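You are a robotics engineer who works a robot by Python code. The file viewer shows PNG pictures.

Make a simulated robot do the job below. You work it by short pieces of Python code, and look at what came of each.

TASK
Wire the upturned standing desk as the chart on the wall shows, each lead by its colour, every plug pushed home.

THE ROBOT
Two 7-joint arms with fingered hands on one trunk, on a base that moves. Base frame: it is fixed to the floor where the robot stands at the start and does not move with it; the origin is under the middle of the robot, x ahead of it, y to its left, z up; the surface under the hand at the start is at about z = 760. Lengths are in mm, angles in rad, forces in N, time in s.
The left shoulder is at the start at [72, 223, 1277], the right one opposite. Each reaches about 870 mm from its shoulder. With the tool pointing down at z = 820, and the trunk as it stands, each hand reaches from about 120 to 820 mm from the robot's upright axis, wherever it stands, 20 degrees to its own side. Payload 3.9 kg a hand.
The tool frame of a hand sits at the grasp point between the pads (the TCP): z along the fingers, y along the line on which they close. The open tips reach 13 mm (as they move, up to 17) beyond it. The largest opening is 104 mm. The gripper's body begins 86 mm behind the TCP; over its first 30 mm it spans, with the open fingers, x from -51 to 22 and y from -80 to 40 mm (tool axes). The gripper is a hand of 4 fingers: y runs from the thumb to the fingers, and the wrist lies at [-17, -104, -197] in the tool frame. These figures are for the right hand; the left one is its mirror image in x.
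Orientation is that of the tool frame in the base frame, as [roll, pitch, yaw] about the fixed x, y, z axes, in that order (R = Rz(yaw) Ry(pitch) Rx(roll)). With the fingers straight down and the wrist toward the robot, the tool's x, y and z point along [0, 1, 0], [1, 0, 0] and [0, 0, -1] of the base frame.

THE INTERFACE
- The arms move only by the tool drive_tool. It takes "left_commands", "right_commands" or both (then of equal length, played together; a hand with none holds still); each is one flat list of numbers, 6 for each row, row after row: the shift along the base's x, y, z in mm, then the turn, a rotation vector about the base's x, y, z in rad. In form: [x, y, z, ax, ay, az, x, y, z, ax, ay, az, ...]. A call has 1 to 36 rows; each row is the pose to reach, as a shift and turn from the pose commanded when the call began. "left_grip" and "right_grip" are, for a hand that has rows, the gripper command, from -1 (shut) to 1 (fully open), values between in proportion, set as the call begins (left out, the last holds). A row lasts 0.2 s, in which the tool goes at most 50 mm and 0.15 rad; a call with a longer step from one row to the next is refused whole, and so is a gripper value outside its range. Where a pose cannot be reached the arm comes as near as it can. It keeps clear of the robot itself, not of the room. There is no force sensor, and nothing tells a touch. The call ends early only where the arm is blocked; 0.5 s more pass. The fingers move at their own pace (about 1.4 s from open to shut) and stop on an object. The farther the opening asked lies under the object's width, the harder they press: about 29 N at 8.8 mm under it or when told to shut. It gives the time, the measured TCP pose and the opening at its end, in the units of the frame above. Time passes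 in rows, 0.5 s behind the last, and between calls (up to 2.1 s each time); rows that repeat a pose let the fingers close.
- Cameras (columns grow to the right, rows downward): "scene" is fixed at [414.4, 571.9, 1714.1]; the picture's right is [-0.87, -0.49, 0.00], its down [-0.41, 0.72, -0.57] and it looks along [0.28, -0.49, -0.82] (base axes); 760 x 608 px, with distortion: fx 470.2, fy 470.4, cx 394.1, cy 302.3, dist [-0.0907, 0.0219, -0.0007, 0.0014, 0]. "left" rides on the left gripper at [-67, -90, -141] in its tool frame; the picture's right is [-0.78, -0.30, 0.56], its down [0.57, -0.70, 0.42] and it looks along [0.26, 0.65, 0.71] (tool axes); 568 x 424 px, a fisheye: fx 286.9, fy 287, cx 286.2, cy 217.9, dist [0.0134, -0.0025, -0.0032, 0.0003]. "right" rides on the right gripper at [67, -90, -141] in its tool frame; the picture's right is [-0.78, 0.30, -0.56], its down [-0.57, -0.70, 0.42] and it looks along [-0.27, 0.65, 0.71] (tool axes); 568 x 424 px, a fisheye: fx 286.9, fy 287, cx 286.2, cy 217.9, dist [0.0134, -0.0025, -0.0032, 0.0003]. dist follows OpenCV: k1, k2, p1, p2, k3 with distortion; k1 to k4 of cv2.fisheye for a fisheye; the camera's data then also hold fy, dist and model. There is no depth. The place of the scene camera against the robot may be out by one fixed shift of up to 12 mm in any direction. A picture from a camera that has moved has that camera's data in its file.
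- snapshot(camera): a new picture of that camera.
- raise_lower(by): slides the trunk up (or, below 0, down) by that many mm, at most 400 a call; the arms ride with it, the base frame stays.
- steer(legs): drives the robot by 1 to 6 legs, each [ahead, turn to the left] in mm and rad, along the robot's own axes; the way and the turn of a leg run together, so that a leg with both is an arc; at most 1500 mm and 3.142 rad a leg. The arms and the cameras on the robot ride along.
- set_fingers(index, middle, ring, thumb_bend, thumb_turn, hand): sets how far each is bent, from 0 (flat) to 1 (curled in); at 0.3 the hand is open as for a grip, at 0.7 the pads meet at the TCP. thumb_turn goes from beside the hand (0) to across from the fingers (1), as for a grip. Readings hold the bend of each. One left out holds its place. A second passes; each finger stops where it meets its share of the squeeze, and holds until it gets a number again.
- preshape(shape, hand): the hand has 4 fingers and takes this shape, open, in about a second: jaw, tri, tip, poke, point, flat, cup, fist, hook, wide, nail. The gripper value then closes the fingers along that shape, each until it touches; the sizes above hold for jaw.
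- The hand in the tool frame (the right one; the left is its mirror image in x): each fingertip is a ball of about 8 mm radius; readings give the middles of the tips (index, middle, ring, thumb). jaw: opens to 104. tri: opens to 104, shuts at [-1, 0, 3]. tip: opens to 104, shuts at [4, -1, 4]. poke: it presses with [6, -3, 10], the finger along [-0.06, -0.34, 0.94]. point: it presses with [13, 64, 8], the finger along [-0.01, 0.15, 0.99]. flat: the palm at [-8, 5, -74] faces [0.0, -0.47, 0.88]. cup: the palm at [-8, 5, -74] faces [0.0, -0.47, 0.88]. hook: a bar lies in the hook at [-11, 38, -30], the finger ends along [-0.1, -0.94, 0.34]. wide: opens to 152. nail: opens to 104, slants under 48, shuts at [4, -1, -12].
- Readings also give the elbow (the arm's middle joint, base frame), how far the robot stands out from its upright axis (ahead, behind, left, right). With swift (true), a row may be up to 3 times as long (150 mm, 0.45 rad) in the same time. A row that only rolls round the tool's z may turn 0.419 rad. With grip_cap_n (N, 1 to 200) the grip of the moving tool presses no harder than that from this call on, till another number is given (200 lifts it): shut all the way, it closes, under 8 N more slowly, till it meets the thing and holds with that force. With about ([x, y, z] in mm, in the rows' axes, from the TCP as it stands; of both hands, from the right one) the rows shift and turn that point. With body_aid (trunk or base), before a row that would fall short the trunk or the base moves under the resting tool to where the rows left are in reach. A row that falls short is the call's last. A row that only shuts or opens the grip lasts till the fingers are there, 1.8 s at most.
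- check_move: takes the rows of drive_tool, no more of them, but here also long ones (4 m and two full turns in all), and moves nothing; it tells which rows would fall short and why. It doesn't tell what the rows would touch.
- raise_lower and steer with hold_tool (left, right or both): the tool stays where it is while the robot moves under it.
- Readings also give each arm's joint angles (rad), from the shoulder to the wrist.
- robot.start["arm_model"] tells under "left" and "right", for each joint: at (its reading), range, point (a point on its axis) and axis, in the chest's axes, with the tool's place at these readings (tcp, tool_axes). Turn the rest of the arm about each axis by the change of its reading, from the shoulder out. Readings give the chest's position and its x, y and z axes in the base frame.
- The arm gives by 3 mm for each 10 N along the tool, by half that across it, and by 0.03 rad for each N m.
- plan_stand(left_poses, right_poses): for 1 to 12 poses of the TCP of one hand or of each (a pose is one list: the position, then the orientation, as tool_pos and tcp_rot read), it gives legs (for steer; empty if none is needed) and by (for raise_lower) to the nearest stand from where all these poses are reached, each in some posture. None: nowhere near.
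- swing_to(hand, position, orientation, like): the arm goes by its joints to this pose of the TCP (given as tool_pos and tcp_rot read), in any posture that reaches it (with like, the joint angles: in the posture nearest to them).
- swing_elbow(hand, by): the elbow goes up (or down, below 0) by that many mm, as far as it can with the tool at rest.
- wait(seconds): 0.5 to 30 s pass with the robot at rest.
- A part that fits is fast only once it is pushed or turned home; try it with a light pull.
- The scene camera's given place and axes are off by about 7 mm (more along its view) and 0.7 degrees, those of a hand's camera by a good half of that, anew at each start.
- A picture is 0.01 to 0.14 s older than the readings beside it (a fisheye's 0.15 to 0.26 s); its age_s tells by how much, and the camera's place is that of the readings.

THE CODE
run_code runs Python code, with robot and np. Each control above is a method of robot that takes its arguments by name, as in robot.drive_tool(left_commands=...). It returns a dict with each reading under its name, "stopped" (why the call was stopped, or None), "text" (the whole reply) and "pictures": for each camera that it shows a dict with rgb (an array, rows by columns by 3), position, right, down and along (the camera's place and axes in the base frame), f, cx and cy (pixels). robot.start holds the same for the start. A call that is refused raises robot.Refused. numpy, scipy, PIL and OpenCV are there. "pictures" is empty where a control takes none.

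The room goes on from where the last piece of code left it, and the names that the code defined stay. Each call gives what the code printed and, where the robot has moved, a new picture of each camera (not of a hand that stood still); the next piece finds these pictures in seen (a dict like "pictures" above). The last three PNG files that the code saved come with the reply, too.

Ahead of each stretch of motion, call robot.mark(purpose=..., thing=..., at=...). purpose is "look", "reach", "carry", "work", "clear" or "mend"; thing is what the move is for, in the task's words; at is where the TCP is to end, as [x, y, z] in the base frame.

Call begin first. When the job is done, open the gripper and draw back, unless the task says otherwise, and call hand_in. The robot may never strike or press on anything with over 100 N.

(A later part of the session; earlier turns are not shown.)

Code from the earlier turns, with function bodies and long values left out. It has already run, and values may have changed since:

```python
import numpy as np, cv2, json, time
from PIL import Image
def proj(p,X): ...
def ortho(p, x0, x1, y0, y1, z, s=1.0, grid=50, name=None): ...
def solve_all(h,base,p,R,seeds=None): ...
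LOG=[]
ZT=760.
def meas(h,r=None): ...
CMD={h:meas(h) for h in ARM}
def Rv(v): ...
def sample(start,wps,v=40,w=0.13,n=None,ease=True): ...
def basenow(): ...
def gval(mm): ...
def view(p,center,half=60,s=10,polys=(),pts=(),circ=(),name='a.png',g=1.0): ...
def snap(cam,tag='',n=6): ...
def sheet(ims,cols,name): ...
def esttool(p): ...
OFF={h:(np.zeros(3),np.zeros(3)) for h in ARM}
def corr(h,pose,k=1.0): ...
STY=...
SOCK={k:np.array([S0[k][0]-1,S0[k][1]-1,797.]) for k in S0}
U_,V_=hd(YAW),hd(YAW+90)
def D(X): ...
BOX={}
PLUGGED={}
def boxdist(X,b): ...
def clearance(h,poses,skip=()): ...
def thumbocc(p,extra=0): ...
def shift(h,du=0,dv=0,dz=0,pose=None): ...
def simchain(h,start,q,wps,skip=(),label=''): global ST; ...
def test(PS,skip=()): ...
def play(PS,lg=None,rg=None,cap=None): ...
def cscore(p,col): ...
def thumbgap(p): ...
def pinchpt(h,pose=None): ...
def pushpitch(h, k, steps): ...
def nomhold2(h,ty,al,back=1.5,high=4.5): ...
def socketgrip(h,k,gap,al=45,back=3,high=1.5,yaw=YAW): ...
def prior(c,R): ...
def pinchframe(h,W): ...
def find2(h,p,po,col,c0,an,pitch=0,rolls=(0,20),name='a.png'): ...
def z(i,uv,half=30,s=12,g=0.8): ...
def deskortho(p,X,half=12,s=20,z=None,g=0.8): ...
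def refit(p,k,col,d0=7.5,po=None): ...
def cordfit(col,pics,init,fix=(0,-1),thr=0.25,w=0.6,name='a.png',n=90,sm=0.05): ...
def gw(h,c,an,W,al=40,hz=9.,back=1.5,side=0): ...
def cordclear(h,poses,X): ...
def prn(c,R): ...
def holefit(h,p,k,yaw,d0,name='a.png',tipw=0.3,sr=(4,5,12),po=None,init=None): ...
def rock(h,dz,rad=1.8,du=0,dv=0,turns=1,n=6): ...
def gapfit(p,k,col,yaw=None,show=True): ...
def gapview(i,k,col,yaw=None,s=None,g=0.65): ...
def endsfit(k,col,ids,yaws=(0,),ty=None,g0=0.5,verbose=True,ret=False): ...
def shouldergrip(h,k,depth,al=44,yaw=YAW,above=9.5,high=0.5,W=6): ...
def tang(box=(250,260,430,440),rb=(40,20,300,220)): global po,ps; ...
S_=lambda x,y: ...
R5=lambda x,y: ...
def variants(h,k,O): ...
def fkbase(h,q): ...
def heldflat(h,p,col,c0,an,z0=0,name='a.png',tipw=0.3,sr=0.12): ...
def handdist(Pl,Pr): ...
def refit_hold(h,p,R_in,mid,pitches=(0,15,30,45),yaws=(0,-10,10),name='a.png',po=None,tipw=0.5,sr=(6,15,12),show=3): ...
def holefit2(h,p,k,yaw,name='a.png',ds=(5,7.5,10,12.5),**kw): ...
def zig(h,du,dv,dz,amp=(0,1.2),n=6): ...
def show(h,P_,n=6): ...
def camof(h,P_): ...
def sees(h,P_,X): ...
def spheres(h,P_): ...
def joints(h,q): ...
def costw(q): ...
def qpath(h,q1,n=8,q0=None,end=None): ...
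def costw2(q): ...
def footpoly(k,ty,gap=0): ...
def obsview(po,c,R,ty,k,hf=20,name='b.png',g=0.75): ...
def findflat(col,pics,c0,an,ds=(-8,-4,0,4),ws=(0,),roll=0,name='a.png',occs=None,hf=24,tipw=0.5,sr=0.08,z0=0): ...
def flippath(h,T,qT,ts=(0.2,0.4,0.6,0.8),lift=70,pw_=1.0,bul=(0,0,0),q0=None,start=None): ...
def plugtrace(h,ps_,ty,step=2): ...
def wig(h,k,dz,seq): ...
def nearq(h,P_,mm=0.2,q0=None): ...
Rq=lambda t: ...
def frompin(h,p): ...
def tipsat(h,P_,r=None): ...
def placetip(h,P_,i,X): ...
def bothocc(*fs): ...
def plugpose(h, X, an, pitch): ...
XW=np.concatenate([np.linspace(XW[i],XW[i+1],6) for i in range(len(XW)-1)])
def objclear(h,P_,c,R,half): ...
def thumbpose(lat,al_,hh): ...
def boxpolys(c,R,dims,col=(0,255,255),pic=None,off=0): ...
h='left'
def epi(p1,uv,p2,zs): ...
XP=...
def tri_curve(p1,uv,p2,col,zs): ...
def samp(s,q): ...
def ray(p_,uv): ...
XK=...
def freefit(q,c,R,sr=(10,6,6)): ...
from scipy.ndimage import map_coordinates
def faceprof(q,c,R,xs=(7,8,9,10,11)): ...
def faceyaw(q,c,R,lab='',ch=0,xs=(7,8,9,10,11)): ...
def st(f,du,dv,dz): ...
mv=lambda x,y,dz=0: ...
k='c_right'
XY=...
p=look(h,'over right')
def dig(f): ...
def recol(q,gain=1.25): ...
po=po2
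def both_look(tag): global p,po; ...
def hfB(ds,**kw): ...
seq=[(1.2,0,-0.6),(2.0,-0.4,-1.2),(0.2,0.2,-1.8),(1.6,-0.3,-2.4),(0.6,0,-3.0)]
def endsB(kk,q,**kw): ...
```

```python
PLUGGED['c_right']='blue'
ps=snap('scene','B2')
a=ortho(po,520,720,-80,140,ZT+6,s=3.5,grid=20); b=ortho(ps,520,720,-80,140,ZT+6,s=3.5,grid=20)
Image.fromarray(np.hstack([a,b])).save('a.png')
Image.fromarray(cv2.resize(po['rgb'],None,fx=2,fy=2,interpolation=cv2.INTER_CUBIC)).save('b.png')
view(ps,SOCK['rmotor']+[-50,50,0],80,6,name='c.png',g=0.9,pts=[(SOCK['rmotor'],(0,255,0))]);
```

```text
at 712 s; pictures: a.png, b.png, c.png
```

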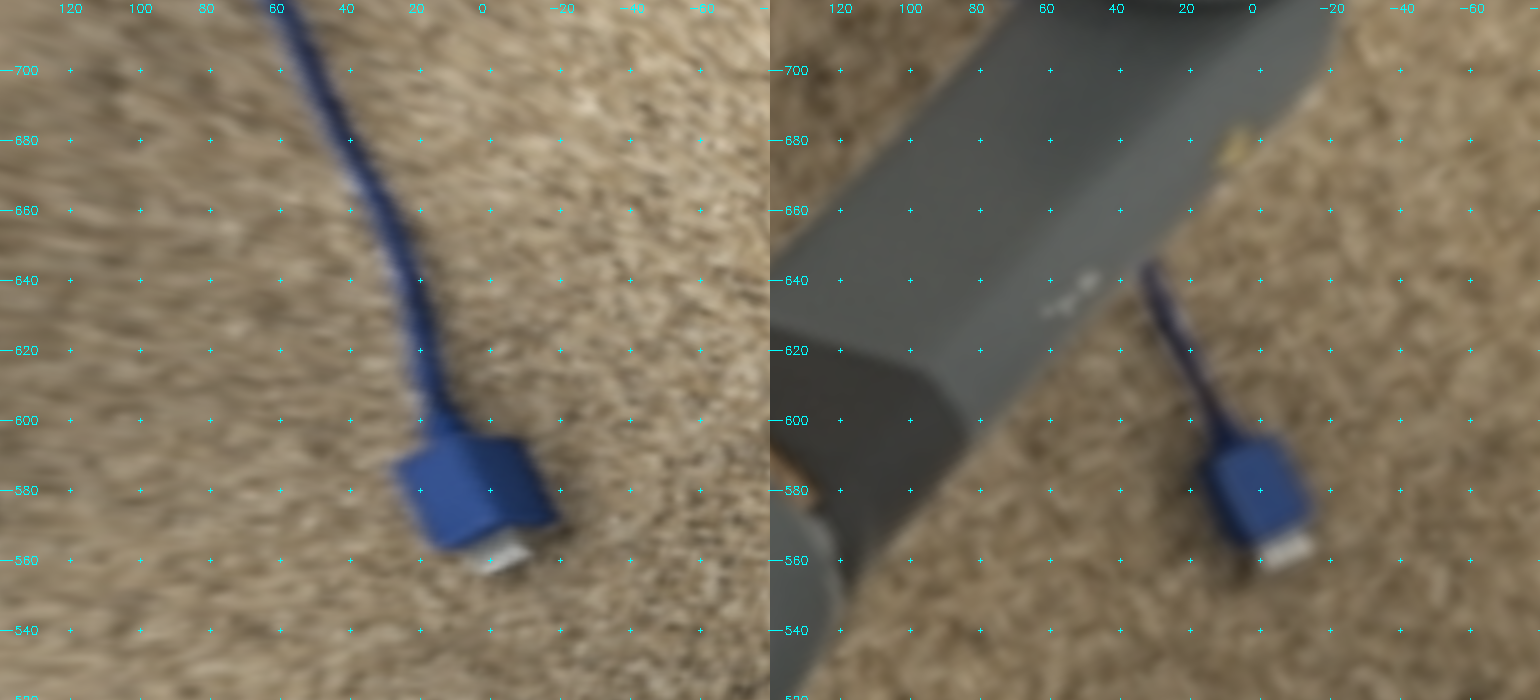

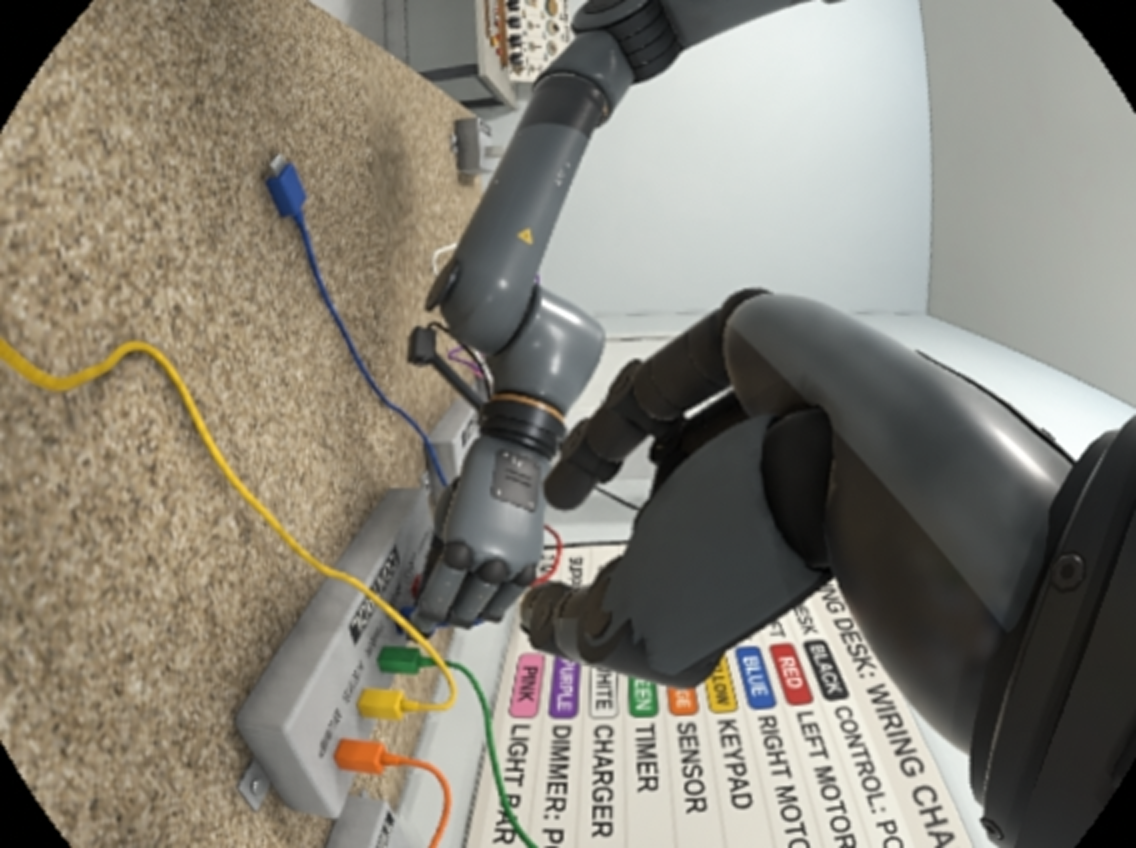

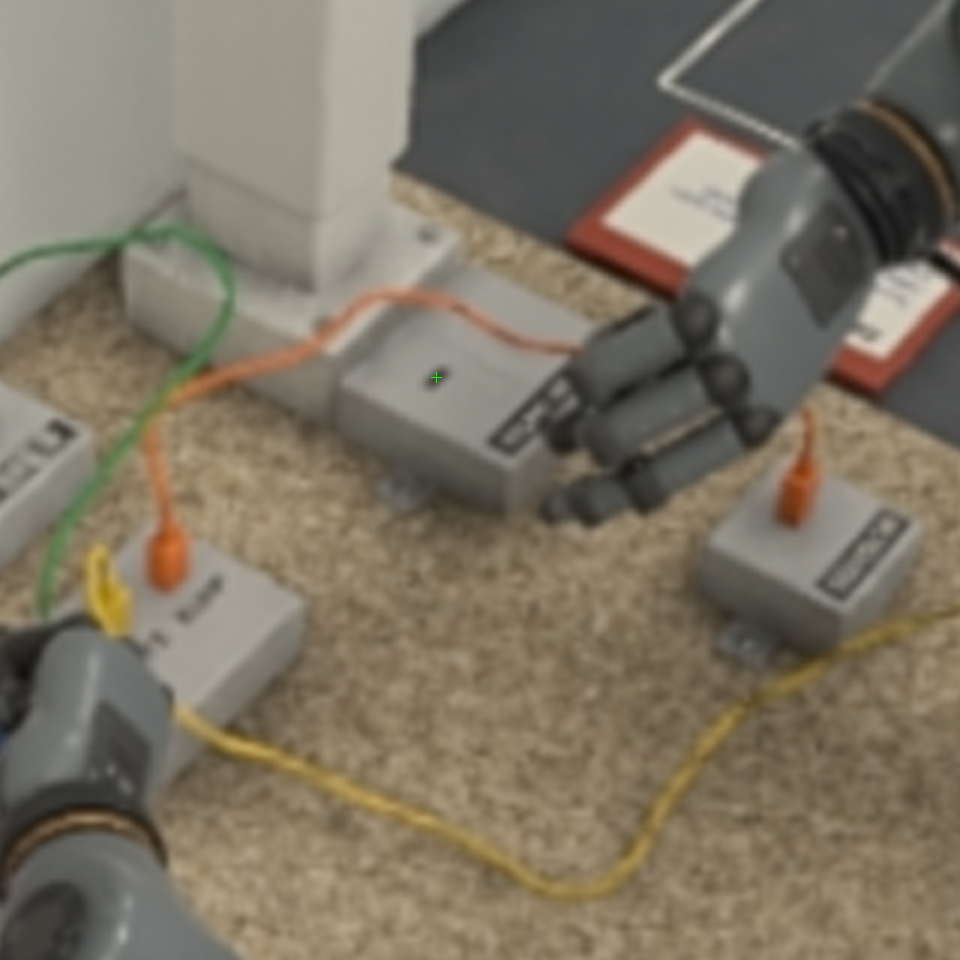

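```python
cB2,RB2=findflat('blue',[po],np.array([580,3.]),-155,ds=(-3,0,3),ws=(-2,2),name=None,tipw=0.3,sr=0.02)
init=np.array([[861,-175,64],[861,-178,95],[865,-210,95],[868,-270,72],[865,-330,75],[835,-355,78],[785,-352,68],[720,-352,72],[665,-352,100],[640,-352,105],[636,-352,64]])+[0,0,ZT]
XO=cordfit('orange',[ps,LOG[440],LOG[437],LOG[435],LOG[441]],init,name='a.png',n=120)
for X in XO[::6]:
    e=X-SOCK['rmotor']; print(round(e@U_),round(e@V_),round(e[2]),end=' | ')
print(); print({k_:np.round(v).tolist() for k_,v in BOX.items()},D(SOCK['rmotor']))
```

```text
[578.4   2.5   6.7] yaw -151.8 pitch 0.5 roll 2.1
    res 0.22 [38]
[578.4   2.5   6.7] yaw -151.9 pitch 0.5 roll 2.1
    res 0.22 [38]
[578.4   2.6   6.7] yaw -152.2 pitch 0.4 roll 2.2
    res 0.22 [36]
length 552
[[861.0, -175.0, 64.0], [866.0, -177.0, 98.0], [882.0, -204.0, 95.0], [878.0, -254.0, 81.0], [868.0, -295.0, 71.0], [865.0, -309.0, 70.0], [872.0, -302.0, 71.0], [876.0, -296.0, 71.0], [847.0, -323.0, 69.0], [794.0, -376.0, 67.0], [754.0, -416.0, 69.0], [729.0, -430.0, 75.0], [698.0, -417.0, 87.0], [664.0, -387.0, 94.0], [636.0, -354.0, 83.0]]
20 180 28 | 21 181 58 | 36 170 63 | 47 143 56 | 47 105 45 | 43 70 37 | 41 52 34 | 42 49 34 | 47 56 35 | 52 63 35 | 43 53 34 | 14 18 33 | -21 -28 32 | -48 -64 32 | -66 -85 35 | -84 -90 42 | -109 -81 51 | -138 -63 57 | -166 -40 55 | -183 -23 43 | 
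{'control': [818.0, 899.0, -86.0, 181.0, 36.0], 'supply': [813.0, 901.0, 283.0, 427.0, 36.0], 'lightbar': [950.0, 1029.0, 257.0, 474.0, 36.0], 'lmotor': [784.0, 890.0, 540.0, 646.0, 36.0], 'dimmer': [622.0, 698.0, 544.0, 641.0, 36.0], 'charger': [456.0, 530.0, 548.0, 638.0, 36.0], 'timer': [956.0, 1030.0, -109.0, -30.0, 36.0], 'rmotor': [792.0, 892.0, -311.0, -208.0, 36.0], 'sensor': [633, 706, -310, -227, 36], 'keypad': [459.0, 529.0, -309.0, -208.0, 36.0], 'Lcol': [920, 1005, 560, 630, 430], 'Rcol': [925, 1007, -314, -241, 430], 'Lplate': [888, 1040, 540, 646, 47], 'Rplate': [890, 1040, -350, -205, 47], 'wall': [1055, 1200, -2000, 2000, 1500], 'desk': [420, 1060, -1500, 716, 0]} [ 856.621 -240.295]
at 712 s; pictures: none, as the robot has not moved
```

```python
X=SOCK['rmotor']+[0,0,30]; ids=[]
for q in LOG[250:]:
    if q['cam']=='right':
        d=np.linalg.norm(X-q['position']); a=(X-q['position'])@q['along']/d; uv=proj(q,X)
        if a>0.3 and 5<uv[0]<563 and 5<uv[1]<419: ids.append(q['id']); print(q['id'],q['tag'],(q['position']-[0,0,ZT]).round(),uv.round())
print([(q['id'],q['tag']) for q in LOG[270:347] if q['cam']=='right'])
```

```text
251 wait orange [ 671. -242.  291.] [516. 354.]
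255 observe [ 672. -241.  290.] [517. 355.]
257 observe [ 672. -241.  290.] [517. 355.]
260 observe [ 672. -241.  290.] [517. 355.]
262 observe [ 672. -241.  290.] [516. 355.]
264 observe [ 672. -241.  290.] [516. 355.]
265 orange laid [ 671. -402.  296.] [468. 305.]
271 over sensor [ 598. -179.   97.] [270.  79.]
273 at sensor [ 594. -178.   96.] [265.  80.]
274 at sensor [ 596. -179.   91.] [257.  80.]
276 O2 enter [ 596. -179.   85.] [263.  79.]
277 O2 push [ 597. -177.   77.] [269.  80.]
278 O2 rock [ 595. -178.   75.] [270.  78.]
279 O2 rock2 [ 595. -178.   73.] [271.  77.]
280 O2 rock3 [ 594. -177.   71.] [273.  77.]
281 O2 sweep [ 592. -177.   69.] [274.  77.]
282 O2 press [ 591. -177.   67.] [276.  76.]
283 O2 home [ 592. -177.   65.] [277.  76.]
285 after sensor [ 588. -107.  112.] [253. 127.]
286 wait bump [ 510. -329.  165.] [125. 248.]
290 observe [ 509. -329.  164.] [126. 248.]
292 observe [ 509. -329.  164.] [126. 248.]
294 observe [ 509. -329.  164.] [125. 248.]
296 observe [ 508. -329.  164.] [126. 248.]
298 observe [ 508. -329.  164.] [126. 248.]
300 observe [ 508. -329.  164.] [126. 248.]
302 observe [ 509. -328.  164.] [126. 249.]
307 observe [ 509. -328.  164.] [126. 249.]
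310 observe [ 509. -328.  164.] [126. 249.]
312 observe [ 509. -328.  164.] [126. 249.]
314 observe [ 508. -329.  164.] [126. 248.]
316 observe [ 508. -329.  164.] [126. 248.]
318 observe [ 507. -330.  164.] [126. 247.]
320 observe [ 507. -330.  164.] [126. 247.]
322 observe [ 508. -328.  164.] [126. 249.]
324 observe [ 508. -328.  165.] [125. 248.]
326 observe [ 508. -328.  164.] [125. 248.]
328 observe [ 508. -329.  165.] [125. 248.]
330 observe [ 510. -328.  165.] [125. 248.]
333 raised [ 509. -328.  235.] [ 73. 265.]
338 pre keypad [ 303. -374.  111.] [306. 360.]
340 over keypad [ 299. -367.   86.] [297. 352.]
341 Y2 enter [ 299. -368.   80.] [300. 352.]
342 Y2 push [ 299. -369.   73.] [303. 352.]
343 Y2 push2 [ 300. -371.   69.] [305. 351.]
344 Y2 home [ 299. -371.   66.] [307. 350.]
345 after keypad [ 259. -362.  110.] [285. 355.]
[(271, 'over sensor'), (273, 'at sensor'), (274, 'at sensor'), (276, 'O2 enter'), (277, 'O2 push'), (278, 'O2 rock'), (279, 'O2 rock2'), (280, 'O2 rock3'), (281, 'O2 sweep'), (282, 'O2 press'), (283, 'O2 home'), (285, 'after sensor'), (286, 'wait bump'), (290, 'observe'), (292, 'observe'), (294, 'observe'), (296, 'observe'), (298, 'observe'), (300, 'observe'), (302, 'observe'), (307, 'observe'), (310, 'observe'), (312, 'observe'), (314, 'observe'), (316, 'observe'), (318, 'observe'), (320, 'observe'), (322, 'observe'), (324, 'observe'), (326, 'observe'), (328, 'observe'), (330, 'observe'), (333, 'raised'), (335, 'hover Y2'), (337, 'closed Y2'), (338, 'pre keypad'), (340, 'over keypad'), (341, 'Y2 enter'), (342, 'Y2 push'), (343, 'Y2 push2'), (344, 'Y2 home'), (345, 'after keypad')]
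at 712 s; pictures: none, as the robot has not moved
```

```python
XO=cordfit('orange',[ps,LOG[440],LOG[330],LOG[333],LOG[345]],init,name=None,n=120,sm=0.08)
for X in XO[::6]:
    e=X-SOCK['rmotor']; print(round(e@U_),round(e@V_),round(e[2]),end=' | ')
ims=[]
for q,hf in ((ps,60),(LOG[440],90),(LOG[330],90),(LOG[345],60)):
    ims.append(cv2.resize(view(q,SOCK['rmotor']+[-30,30,25],hf,6,name=None,g=0.9,pts=[(X,(255,0,255)) for X in XO[::5]]+[(SOCK['rmotor'],(0,255,0))])[0],(600,600),interpolation=cv2.INTER_AREA))
sheet(ims,2,'a.png')
```

```text
length 499
[[861.0, -175.0, 64.0], [863.0, -175.0, 87.0], [875.0, -194.0, 101.0], [880.0, -233.0, 90.0], [882.0, -280.0, 73.0], [886.0, -320.0, 64.0], [884.0, -342.0, 64.0], [868.0, -348.0, 70.0], [829.0, -352.0, 80.0], [770.0, -356.0, 90.0], [710.0, -357.0, 97.0], [663.0, -356.0, 100.0], [639.0, -354.0, 101.0], [634.0, -353.0, 95.0], [636.0, -351.0, 78.0]]
20 180 28 | 20 182 46 | 30 175 61 | 40 156 64 | 46 125 54 | 52 90 40 | 59 58 31 | 65 33 28 | 65 18 28 | 56 11 32 | 34 6 38 | -2 -2 47 | -46 -11 54 | -91 -19 60 | -131 -23 63 | -160 -26 65 | -176 -27 65 | -181 -26 62 | -181 -25 52 | -179 -24 38 |
at 712 s; pictures: a.png
```

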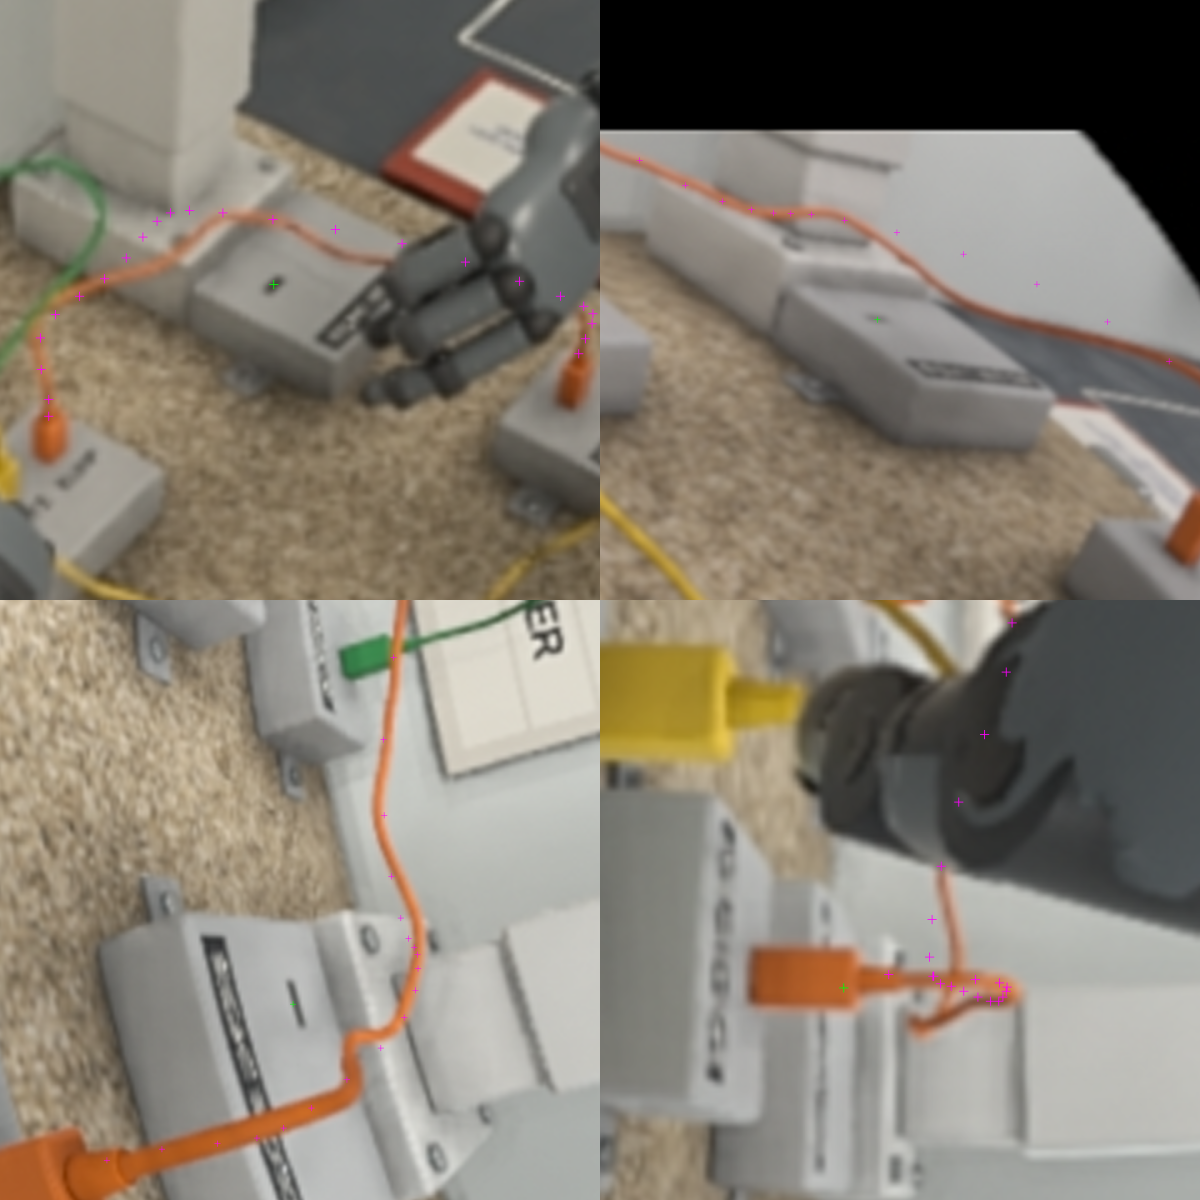

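```python
q=LOG[440]; sc=cscore(q,'orange'); DT={i:cv2.distanceTransform((cscore(LOG[i],'orange')<0.35).astype(np.uint8),cv2.DIST_L2,5) for i in (330,333,345,ps['id'])}
pts=[]
for col_ in list(range(400,568,10)):
    w=np.clip(sc[:95,col_]-0.2,0,None)
    if w.sum()<0.05: continue
    v=(w*np.arange(95)).sum()/w.sum(); d=ray(q,(col_,v)); ts=np.arange(380,620,1.); X=q['position']+ts[:,None]*d
    cost=0; each=[]
    for i,wt in ((330,1),(333,1),(345,0.7),(ps['id'],0.7)):
        uv=proj(LOG[i],X); c_=np.minimum(map_coordinates(DT[i],[uv[:,1],uv[:,0]],order=1,mode='constant',cval=6),6); cost=cost+wt*c_; each.append(c_)
    cost=np.convolve(cost,np.ones(7)/7,'same'); cost[:4]=cost[-4:]=99; j=cost.argmin(); e=X[j]-SOCK['rmotor']; pts.append(X[j])
    print(col_,'u %.0f v %.0f up %.0f'%(e@U_,e@V_,e[2]),[round(float(c_[j]),1) for c_ in each])
```

```text
420 u 44 v 72 up 37 [0.0, 0.1, 6.0, 6.0]
440 u 63 v 14 up 29 [1.8, 1.6, 0.0, 6.0]
550 u -132 v -24 up 62 [0.0, 0.0, 0.3, 6.0]
560 u -147 v -25 up 66 [0.0, 0.0, 0.0, 6.0]
at 712 s; pictures: none, as the robot has not moved
```

```python
c_=np.round(proj(q,SOCK['rmotor']+[-30,30,25]))-90
def osc(z):
    c=cv2.GaussianBlur(z['rgb'].astype(np.float32),(0,0),0.6); return (c[...,0]-c[...,1])/(c.sum(2)+1)
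OS={i:osc(LOG[i]) for i in (330,333,345,ps['id'])}
DT={i:cv2.distanceTransform((OS[i]<(0.10 if i==ps['id'] else 0.16)).astype(np.uint8),cv2.DIST_L2,5) for i in OS}
pts=[]
for uv in [(50,163),(100,190),(150,210),(200,213),(245,218),(280,243),(320,277),(360,300),(400,316),(450,328),(500,338),(550,355),(590,372)]:
    d=ray(q,np.array(uv)*0.3+c_-0.35); ts=np.arange(380,620,1.); X=q['position']+ts[:,None]*d; cost=0; each=[]
    for i,wt in ((330,1),(333,1),(345,0.5),(ps['id'],1)):
        u_=proj(LOG[i],X); cc=np.minimum(map_coordinates(DT[i],[u_[:,1],u_[:,0]],order=1,mode='constant',cval=6),6); cost=cost+wt*cc; each.append(cc)
    cost=np.convolve(cost,np.ones(9)/9,'same'); cost[:5]=cost[-5:]=99; j=cost.argmin(); e=X[j]-SOCK['rmotor']; pts.append(X[j])
    print('u %.0f v %.0f up %.0f'%(e@U_,e@V_,e[2]),[round(float(cc[j]),1) for cc in each])
```

```text
u 51 v 111 up 50 [0.0, 0.1, 6.0, 0.0]
u 50 v 83 up 39 [0.7, 0.5, 6.0, 0.0]
u 41 v 58 up 34 [0.2, 0.0, 6.0, 0.0]
u 33 v 36 up 39 [0.0, 0.0, 6.0, 0.0]
u 30 v 10 up 40 [0.3, 0.0, 0.0, 0.1]
u 20 v -8 up 33 [0.0, 0.2, 0.7, 0.0]
u -3 v -17 up 27 [0.0, 0.0, 1.3, 0.9]
u -31 v -17 up 29 [0.0, 0.0, 1.3, 6.0]
u -52 v -21 up 33 [0.0, 0.1, 0.0, 6.0]
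u -78 v -23 up 42 [0.0, 0.0, 0.5, 6.0]
u -104 v -22 up 53 [0.0, 0.0, 3.3, 6.0]
u -128 v -24 up 60 [0.3, 0.0, 0.8, 6.0]
u -146 v -26 up 65 [0.0, 0.0, 0.4, 6.0]
at 712 s; pictures: none, as the robot has not moved
```

```python
XO=np.array([SOCK['c_bump']+[0,0,28],SOCK['c_bump']+[2,0,55],SOCK['c_bump']+[14,-20,65]]+pts+[SOCK['sensor']+[3,-2,65],SOCK['sensor']+[0,0,28]])
XO=np.vstack([np.linspace(a,b,6) for a,b in zip(XO[:-1],XO[1:])])
for al in (32,36):
    Gr=gw('right',cB2[:2],-152,29,al,10,4.5); S=solve_all('right',basenow(),*Gr); q0=np.array(ST['right_joint angles'])
    print(al,[(round(s[0],2),s[1].round(2).tolist()) for s in sorted(S,key=lambda s:-s[0])[:4]])
    P_=socketgrip('right','rmotor',0,al=al,back=4.5,high=4); S=solve_all('right',basenow(),*P_); print([(round(s[0],2),s[1].round(2).tolist()) for s in sorted(S,key=lambda s:-s[0])[:3]])
    clearance('right',[P_]); cordclear('right',[P_],XO); print([(nm,(X-[0,0,ZT]).round().tolist()) for nm,X,r_ in spheres('right',P_) if nm in('cam','wrist','flange')])
```

```text
32 [(np.float64(0.71), [0.9, 0.48, -1.36, 1.43, 1.82, -1.29, -0.87]), (np.float64(0.65), [0.82, 0.46, -1.27, 1.43, 1.73, -1.36, -0.86]), (np.float64(0.64), [0.84, 0.43, -1.35, 1.02, -1.3, 1.36, 1.9]), (np.float64(0.56), [0.75, 0.39, -1.18, 1.01, -1.47, 1.45, 1.92])]
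[(np.float64(1.23), [0.28, 1.02, -0.91, 1.26, 0.24, 0.54, -0.31]), (np.float64(1.18), [0.41, 1.12, -1.15, 1.34, 0.6, 0.55, -0.53]), (np.float64(1.09), [0.15, 0.8, -0.52, 1.12, -0.4, 0.64, 0.05])]
 clear: [('cam', (7.1, 'sensor', 0)), ('thumbIP', (16.4, 'rmotor', 0)), ('idxDIP', (20.2, 'rmotor', 0)), ('thumbbase', (28.0, 'rmotor', 0)), ('idxPIP', (33.5, 'rmotor', 0))]
 ik: maxerr 0.0 0.000 minmargin 0.65 qend [ 0.085  0.429  0.168  1.412  1.613 -0.909 -2.347] elbow [ 317. -300.  996.]
 cord clearance [('palm', (-2, 0)), ('thumb', (0, 0)), ('palm2', (4, 0)), ('thumbIP', (5, 0)), ('thumbbase', (6, 0))]
[('flange', [676.0, -411.0, 137.0]), ('wrist', [630.0, -439.0, 153.0]), ('cam', [627.0, -410.0, 58.0])]
36 [(np.float64(0.66), [0.92, 0.43, -1.37, 1.34, 1.87, -1.35, -0.87]), (np.float64(0.6), [0.85, 0.42, -1.28, 1.34, 1.77, -1.41, -0.86]), (np.float64(0.59), [0.86, 0.37, -1.38, 0.93, -1.26, 1.41, 1.9]), (np.float64(0.51), [0.77, 0.34, -1.19, 0.92, -1.45, 1.5, 1.92])]
[(np.float64(1.2), [0.38, 1.11, -1.08, 1.31, 0.41, 0.51, -0.33]), (np.float64(1.16), [0.46, 1.14, -1.2, 1.35, 0.57, 0.52, -0.44]), (np.float64(1.11), [0.19, 0.87, -0.61, 1.15, -0.35, 0.6, 0.12])]
 clear: [('thumbIP', (18.1, 'rmotor', 0)), ('cam', (18.2, 'sensor', 0)), ('idxDIP', (20.9, 'rmotor', 0)), ('thumbbase', (32.4, 'rmotor', 0)), ('idxPIP', (35.4, 'rmotor', 0))]
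 ik: maxerr 0.0 0.000 minmargin 0.77 qend [ 0.096  0.464  0.13   1.425  1.567 -0.905 -2.231] elbow [ 319. -308. 1000.]
 cord clearance [('thumb', (0, 0)), ('palm', (5, 0)), ('thumbIP', (6, 0)), ('thumbbase', (8, 0)), ('palm2', (10, 0))]
[('flange', [682.0, -412.0, 146.0]), ('wrist', [637.0, -440.0, 164.0]), ('cam', [628.0, -410.0, 71.0])]
at 712 s; pictures: none, as the robot has not moved
```

```python
h='left'
ref=LOG[435]; tr,Rr=esttool(ref)
def fakeview(P_):
    Q=P_[1]@Rr.T; z={k_:v for k_,v in ref.items()}; z['position']=P_[0]+Q@(ref['position']-tr)
    for k_ in('right','down','along'): z[k_]=Q@ref[k_]
    return z
mask=np.zeros((424,568),np.uint8); cv2.fillPoly(mask,[np.array([[0,200],[60,225],[130,170],[205,145],[275,195],[310,245],[322,320],[240,350],[115,375],[105,424],[0,424]])],1)
def vis(z,X):
    uv=proj(z,X); a=(X-z['position'])@z['along']/np.linalg.norm(X-z['position'])
    return a>0.45 and 25<uv[0]<545 and 25<uv[1]<400 and not mask[max(0,int(uv[1])-15):int(uv[1])+15,max(0,int(uv[0])-15):int(uv[0])+15].any()
R0=CMD[h][1]; out=[]
for yw in range(0,91,10):
  for ti in (0,-10,-20):
    R_=Rv(np.radians([0,0,yw]))@Rv(np.radians(-ti)*V_)@R0
    for x in range(760,921,20):
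      for y in range(360,581,20):
        for z_ in (150,170):
            P_=(np.array([x,y,ZT+z_]),R_); z=fakeview(P_)
            if z['position'][2]<ZT+148: continue
            Xl=SOCK['lmotor']+[0,0,14]; Xd=SOCK['d_power']+[0,0,14]
            if not vis(z,Xl): continue
            if min(boxdist(X,BOX['Lcol'])-r_ for nm,X,r_ in spheres(h,P_))<60: continue
            dl=np.linalg.norm(Xl-z['position']); dd=np.linalg.norm(Xd-z['position'])
            out.append((dl,vis(z,Xd),yw,ti,x,y,z_,round(dd),(z['position']-[0,0,ZT]).round().tolist(),round(np.degrees(np.arcsin((z['position'][2]-Xl[2])/dl)))))
out.sort(key=lambda t:t[0])
for o in out[:5]: print(round(o[0]),o[1:])
for o in [o for o in out if o[1]][:8]: print(round(o[0]),o[1:])
```

```text
158 (np.False_, 90, 0, 900, 580, 150, 127, [803.0, 426.0, 150.0], 39)
172 (np.False_, 90, 0, 900, 580, 170, 143, [803.0, 426.0, 170.0], 44)
174 (np.False_, 90, 0, 880, 580, 150, 119, [783.0, 426.0, 150.0], 35)
177 (np.False_, 80, 0, 900, 580, 150, 110, [778.0, 446.0, 150.0], 35)
177 (np.False_, 90, -10, 900, 580, 150, 150, [803.0, 429.0, 179.0], 47)
223 (True, 90, 0, 840, 520, 150, 150, [743.0, 366.0, 150.0], 27)
230 (True, 90, -10, 840, 540, 150, 156, [743.0, 389.0, 179.0], 34)
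231 (True, 90, 0, 840, 500, 150, 165, [743.0, 346.0, 150.0], 26)
233 (True, 90, 0, 840, 520, 170, 164, [743.0, 366.0, 170.0], 31)
233 (True, 90, 0, 820, 540, 150, 137, [723.0, 386.0, 150.0], 25)
234 (True, 80, -10, 860, 520, 150, 157, [739.0, 388.0, 179.0], 33)
236 (True, 90, -10, 840, 520, 150, 169, [743.0, 369.0, 179.0], 33)
238 (True, 80, 0, 840, 520, 150, 139, [718.0, 386.0, 150.0], 25)
at 712 s; pictures: none, as the robot has not moved
```

```python
PK=(np.array([838,520,ZT+152]),Rv(np.radians([0,0,85]))@R0)
m=meas('left')[0]; U=(m-[0,0,1.5]+[0.8,-0.6,0],CMD['left'][1])
B1_=(U[0]-22*U_+2*V_+[0,0,3],U[1]); B2_=(U[0]-60*U_+4*V_+[0,0,22],U[1])
Wl=[B1_,B2_,(np.array([770,10,ZT+150]),Rv(np.radians([0,0,8]))@R0),(np.array([755,160,ZT+190]),Rv(np.radians([0,0,35]))@R0),(np.array([780,380,ZT+185]),Rv(np.radians([0,0,70]))@R0),PK]
psl=sample(U,Wl,v=42,w=0.13); print(len(psl))
OFF['right']=(np.array([0,0,1.8]),np.zeros(3))
Gr=corr('right',gw('right',cB2[:2],-152,29,36,10,4.5)); Hr=(Gr[0]+[0,0,30],Gr[1])
qTr=nearq('right',Hr,q0=np.array([0.92,0.43,-1.37,1.34,1.87,-1.35,-0.87])); print(qTr.round(2),np.round(ST['right_joint angles'],2))
Wr=flippath('right',Hr,qTr,lift=25); psr=sample(CMD['right'],Wr,v=40,w=0.14); print(len(psr))
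n0=3; L_=psl[n0:]; dl=7; R_=[CMD['right']]*dl+psr
ok=test({'left':[U]+psl},skip=('c_right',)); cordclear('left',psl,XK); cordclear('left',psl,XP); cordclear('left',psl,XW)
ok2=test({'right':psr}); cordclear('right',psr,XY)
print([round(handdist(L_[min(i,len(L_)-1)],R_[min(i,len(R_)-1)])) for i in range(max(len(L_),len(R_)))])
z=fakeview(PK); print(proj(z,SOCK['lmotor']),proj(z,SOCK['d_power']),proj(z,SOCK['d_lamp']))
for x in psr[::3]: print((x[0]-[0,0,ZT]).round(),x[1][:,2].round(2))
```

```text
18
[ 0.94  0.49 -1.35  1.44  1.88 -1.37 -0.81] [-0.14  0.62  0.08  2.06  1.76 -1.25 -1.99]
15
left
 clear: [('idxDIP', (1.8, 'plug c_timer', 0)), ('thumbIP', (8.2, 'plug c_left', 0)), ('idxPIP', (16.9, 'plug c_timer', 0)), ('midPIP', (22.8, 'plug c_timer', 0)), ('thumbbase', (27.5, 'control', 0))]
 ik: maxerr 0.0 0.000 minmargin 0.35 qend [-0.117  0.493 -0.045  1.647 -0.757 -0.819  0.42 ] elbow [344. 408. 996.]
  19 rows; every row is in reach
 cord clearance [('thumbIP', (56, 0)), ('thumb', (58, 0)), ('thumbbase', (81, 0)), ('palm', (82, 0)), ('palm2', (86, 0))]
 cord clearance [('idx', (108, 9)), ('idxDIP', (115, 10)), ('cam', (118, 17)), ('thumb', (123, 9)), ('idxPIP', (125, 10))]
 cord clearance [('cam', (105, 17)), ('idx', (110, 10)), ('idxDIP', (119, 10)), ('thumb', (120, 9)), ('idxPIP', (129, 11))]
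right
 clear: [('ringPIP', (36.9, 'desk', 14)), ('idxDIP', (41.4, 'desk', 14)), ('midPIP', (45.8, 'desk', 14)), ('thumbIP', (50.1, 'desk', 14)), ('idxPIP', (56.5, 'desk', 14))]
 ik: maxerr 0.0 0.000 minmargin 0.45 qend [ 0.785  0.439 -1.157  1.442  1.695 -1.504 -0.781] elbow [ 495. -267. 1075.]
  15 rows; right hand would fall short: row 14, 15 (row 14: the arm would meet the other arm; short by 10.0 mm and 0.07 rad; the last pose is in reach with the trunk moved by -50.0 mm; with body_aid the robot looks for a place from which the rows are in reach)
right fingertips at the last pose, as now bent (base frame): [[571.0, 24.0, 800.0], [622.0, 18.0, 832.0], [642.0, 21.0, 828.0], [593.0, -12.0, 801.0]]
 cord clearance [('thumb', (102, 9)), ('thumbIP', (104, 10)), ('wrist', (113, 13)), ('flange', (114, 12)), ('palm2', (121, 11))]
[133, 158, 189, 221, 255, 292, 330, 345, 349, 355, 363, 373, 384, 389, 383, 367, 350, 332, 318, 307, 298, 292]
[428.584 121.033] [546.723 354.905] [494.605 379.028]
[ 685. -181.  177.] [ 0.62  0.43 -0.65]
[ 662. -136.  160.] [ 0.28  0.58 -0.77]
[638. -90. 132.] [-0.09  0.49 -0.86]
[615. -47.  97.] [-0.36  0.22 -0.91]
[595.  -7.  55.] [-0.5  -0.13 -0.86]
at 712 s; pictures: scene
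```

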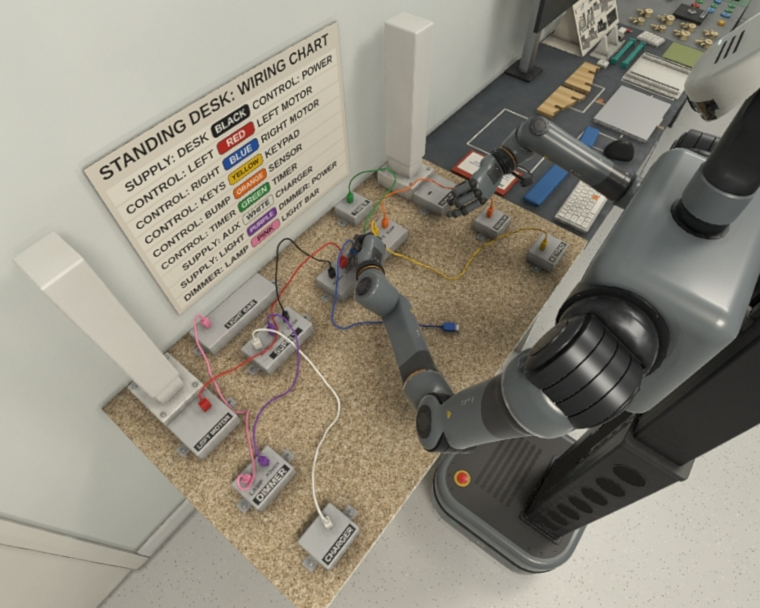

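```python
robot.mark(purpose='clear',thing='blue plug in CONTROL: RIGHT',at=B2_[0].round().tolist())
r=play({h:[U]})
r=play({h:[U,U,(U[0]-8*U_+1*V_+[0,0,1],U[1]),(U[0]-32*U_+2.5*V_+[0,0,7],U[1]),B2_]},lg=gval(25))
both_look('after right')
endsB('c_right',p,yaws=(0,))
for kk,cc in (('c_left','red'),('c_timer','green'),('c_keys','yellow'),('c_bump','orange')): endsfit(kk,cc,[p['id']],yaws=(0,))
Image.fromarray(cv2.resize(p['rgb'],None,fx=2,fy=2,interpolation=cv2.INTER_CUBIC)).save('b.png')
Image.fromarray(cv2.resize(po['rgb'],None,fx=2,fy=2,interpolation=cv2.INTER_CUBIC)).save('c.png')
```

```text
left t 712.4 pos [874.4 -48.4 820.3] err [-0.5  0.   2.2] [-0.001 -0.003 -0.003] open 11.8 tips [-8.3, 14.1, 4.1] [-1.9, -15.2, 3.3] q [0.34, 0.26, -0.79, 1.21, -0.43, 0.02, -0.1] elbow [464.0, 302.0, 992.0]
left t 714.8 pos [815.7 -36.8 841.7] err [-0.2 -0.3  1.6] [-0.001 -0.003 -0.   ] open 25.2 tips [-8.2, 19.6, 3.3] [0.0, -21.8, 3.0] q [0.2, 0.38, -0.85, 1.51, -0.48, -0.12, -0.07] elbow [424.0, 346.0, 984.0]
view 457 after right n [140, 66, 61, 64, 101, 86] res 0.18 ZT 760.30 dp [-0.377  0.399 -0.176 -1.013  0.208  0.988] est-cmd [-0.817  0.192  2.098] [-2.328 -2.512 -0.752] read-cmd [-0.45  -0.369  1.8  ]
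view 458 obs n [100, 49, 48, 73, 52, 51, 18, 11, 11, 12] res 0.19 ZT 760.30 dp [ 0.132  1.297 -0.629  0.528 -0.443  0.358] est-cmd [1.049 0.367 1.63 ] [0.107 2.747 4.032] read-cmd [ 0.5 -1.8  2.1]
c_right centre h 13.84 gap 0.09 yaw 3 lean [-1.8  0.1] res 0.08
    view 457  bottom 0.19 (11) top 27.56 (7)
c_left centre h 13.92 gap 0.17 yaw 2 lean [-0.6 -0.7] res 0.08
    view 457  bottom 0.22 (9) top 27.66 (4)
c_timer centre h 13.91 gap 0.31 yaw -9 lean [-2.7  2.7] res 0.12
    view 457  bottom 0.67 (7) top 27.42 (5)
c_keys centre h 14.18 gap 0.58 yaw -3 lean [-2.1  2.2] res 0.28
    view 457  bottom 0.62 (8) top 27.78 (5)
c_bump centre h 14.03 gap 0.43 yaw 3 lean [-1.3  1. ] res 0.24
    view 457  bottom 1.55 (1) top 27.58 (3)
at 715 s; pictures: scene, left, b.png, c.png
```

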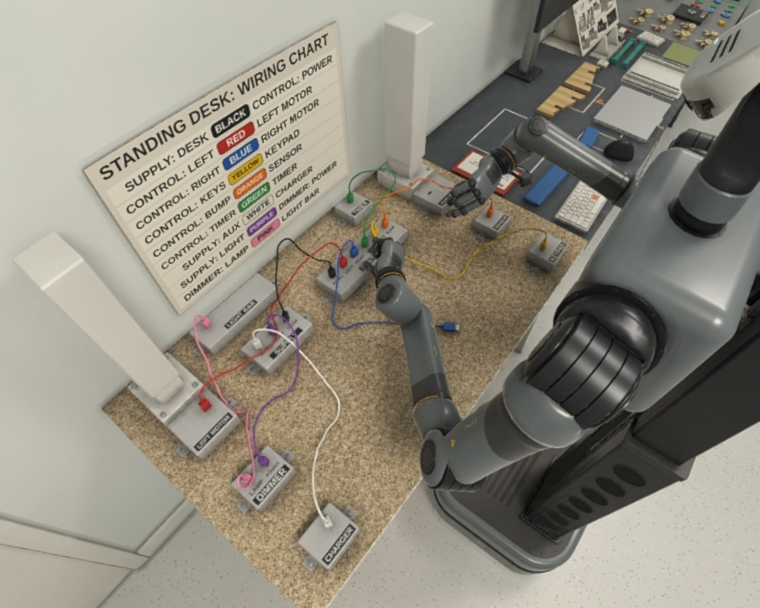

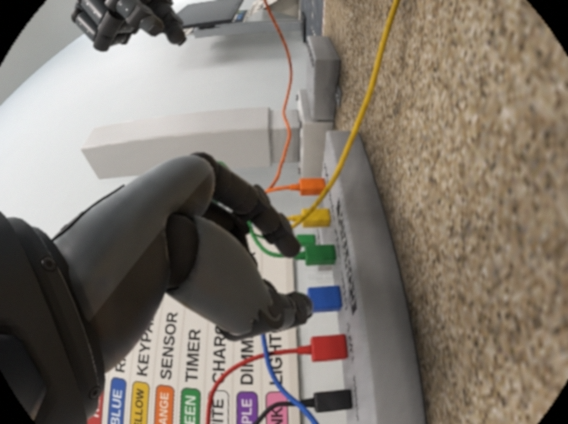

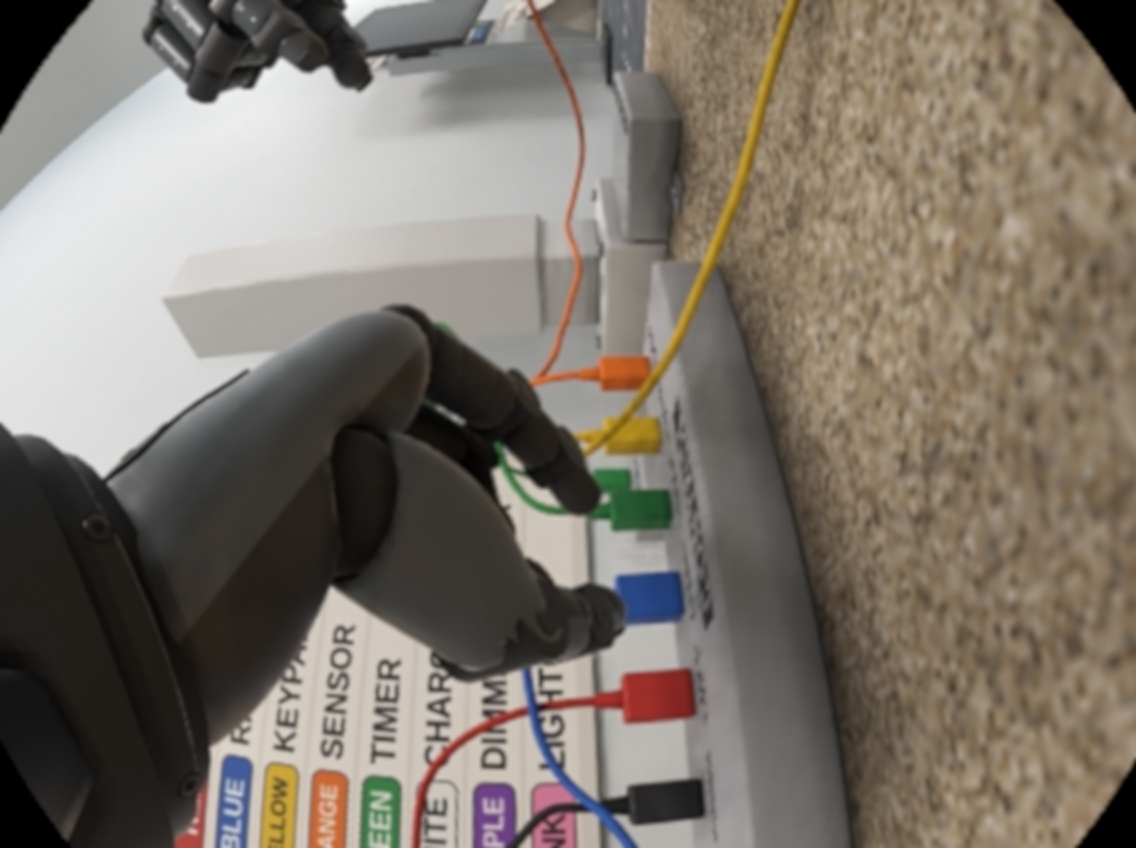

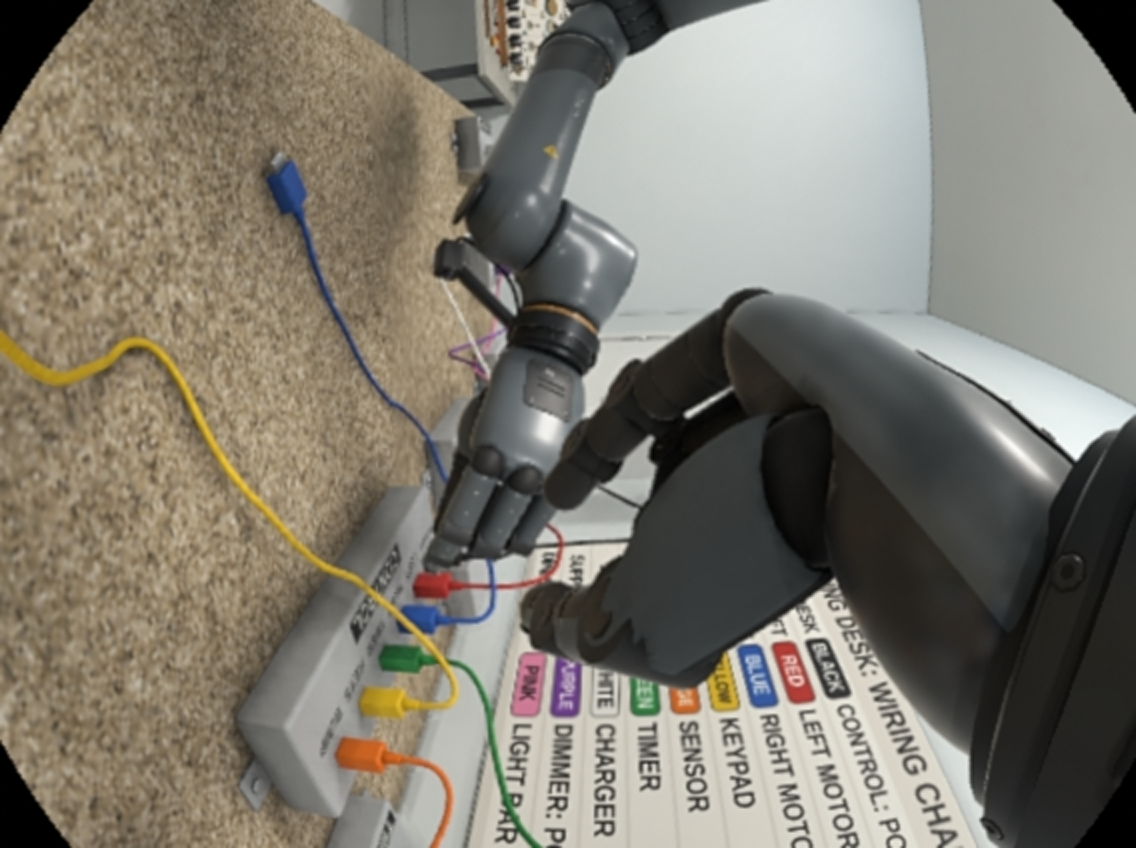

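```python
PK=(np.array([838,520,ZT+152]),Rv(np.radians([0,0,88]))@R0); Wl[-1]=PK
psl=sample(CMD['left'],Wl[2:],v=42,w=0.13)
PS={'left':psl,'right':[CMD['right']]*4+psr}
if test(PS):
    robot.mark(purpose='reach',thing='blue lead, second plug (left hand draws aside)',at=Gr[0].round().tolist())
    r=play(PS,rg=gval(29))
    h='right'; both_look('B2 hover'); pl=po
    cB2,RB2=findflat('blue',[p],cB2[:2],-152,ds=(-3,0,3),ws=(0,),occs=[thumbocc(p)],name='a.png',sr=0.02)
    for kk,cc in (('lmotor','red'),('d_power','purple'),('d_lamp','pink'),('lightbar','pink')):
        try: endsfit(kk,cc,[pl['id']],yaws=(0,) if STY[kk]!='barrel' else (0,30,60))
        except Exception as e: print(kk,e)
    Image.fromarray(cv2.resize(pl['rgb'],None,fx=2,fy=2,interpolation=cv2.INTER_CUBIC)).save('b.png')
```

```text
left
 clear: [('idxDIP', (64.1, 'control', 0)), ('thumbIP', (66.4, 'control', 0)), ('cam', (78.9, 'desk', 0)), ('idxPIP', (82.9, 'control', 0)), ('midPIP', (90.6, 'control', 0))]
 ik: maxerr 0.0 0.000 minmargin 0.34 qend [-0.097  0.461 -0.041  1.632 -0.788 -0.866  0.426] elbow [352. 399. 993.]
right
 clear: [('ringPIP', (36.9, 'desk', 18)), ('idxDIP', (41.4, 'desk', 18)), ('midPIP', (45.8, 'desk', 18)), ('thumbIP', (50.1, 'desk', 18)), ('idxPIP', (56.5, 'desk', 18))]
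 ik: maxerr 0.0 0.000 minmargin 0.45 qend [ 0.779  0.442 -1.158  1.451  1.69  -1.502 -0.778] elbow [ 496. -268. 1075.]
  19 rows; every row is in reach
left t 719.6 pos [838.7 520.8 913.5] err [0.7 0.8 1.2] [-0.003 -0.003 -0.004] open 25.2 tips [-8.2, 19.6, 3.3] [0.0, -21.8, 3.0] q [-0.1, 0.43, -0.01, 1.64, -0.79, -0.85, 0.39] elbow [349.0, 391.0, 988.0]
right t 719.6 pos [586.4   8.3 802.4] err [-0.4  0.4  3.4] [-0.    -0.002 -0.002] open 26.7 tips [8.9, 21.0, 5.2] [0.2, -22.3, 3.2] q [0.6, 0.34, -0.92, 1.46, 1.46, -1.69, -0.76] elbow [462.0, -246.0, 1031.0]
view 459 B2 hover n [51, 87, 23, 90, 89, 24] res 0.23 ZT 760.31 dp [ 0.65  -0.247 -0.198 -0.558  0.868 -0.408] est-cmd [0.049 0.627 1.655] [ 1.896 -1.01  -3.299] read-cmd [-0.226  0.521  3.118]
view 460 obs n [19, 19, 7, 17] res 0.18 ZT 760.31 dp [ 0.317 -0.588 -0.209  0.443  0.205 -0.305] est-cmd [0.611 0.033 1.077] [-2.68  -0.513 -3.813] read-cmd [0.7   0.7   1.199]
[579.3   2.5   6.8] yaw -152.6 pitch 1.4 roll 0.2
    res 0.11 [60]
[579.3   2.5   6.8] yaw -152.6 pitch 1.4 roll 0.2
    res 0.11 [60]
[579.3   2.5   6.8] yaw -152.6 pitch 1.4 roll 0.2
    res 0.11 [60]
lmotor centre h 14.06 gap 0.31 yaw 2 lean [-1.2  3.1] res 0.14
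    view 460  bottom 0.19 (14) top 27.80 (14)
d_power centre h 13.28 gap -0.52 yaw 53 lean [-1.8 -5.8] res 0.10
    view 460  bottom -1.39 (5) top 27.17 (20)
d_lamp Singular matrix
lightbar Singular matrix
at 720 s; pictures: scene, right, left, a.png, b.png
```

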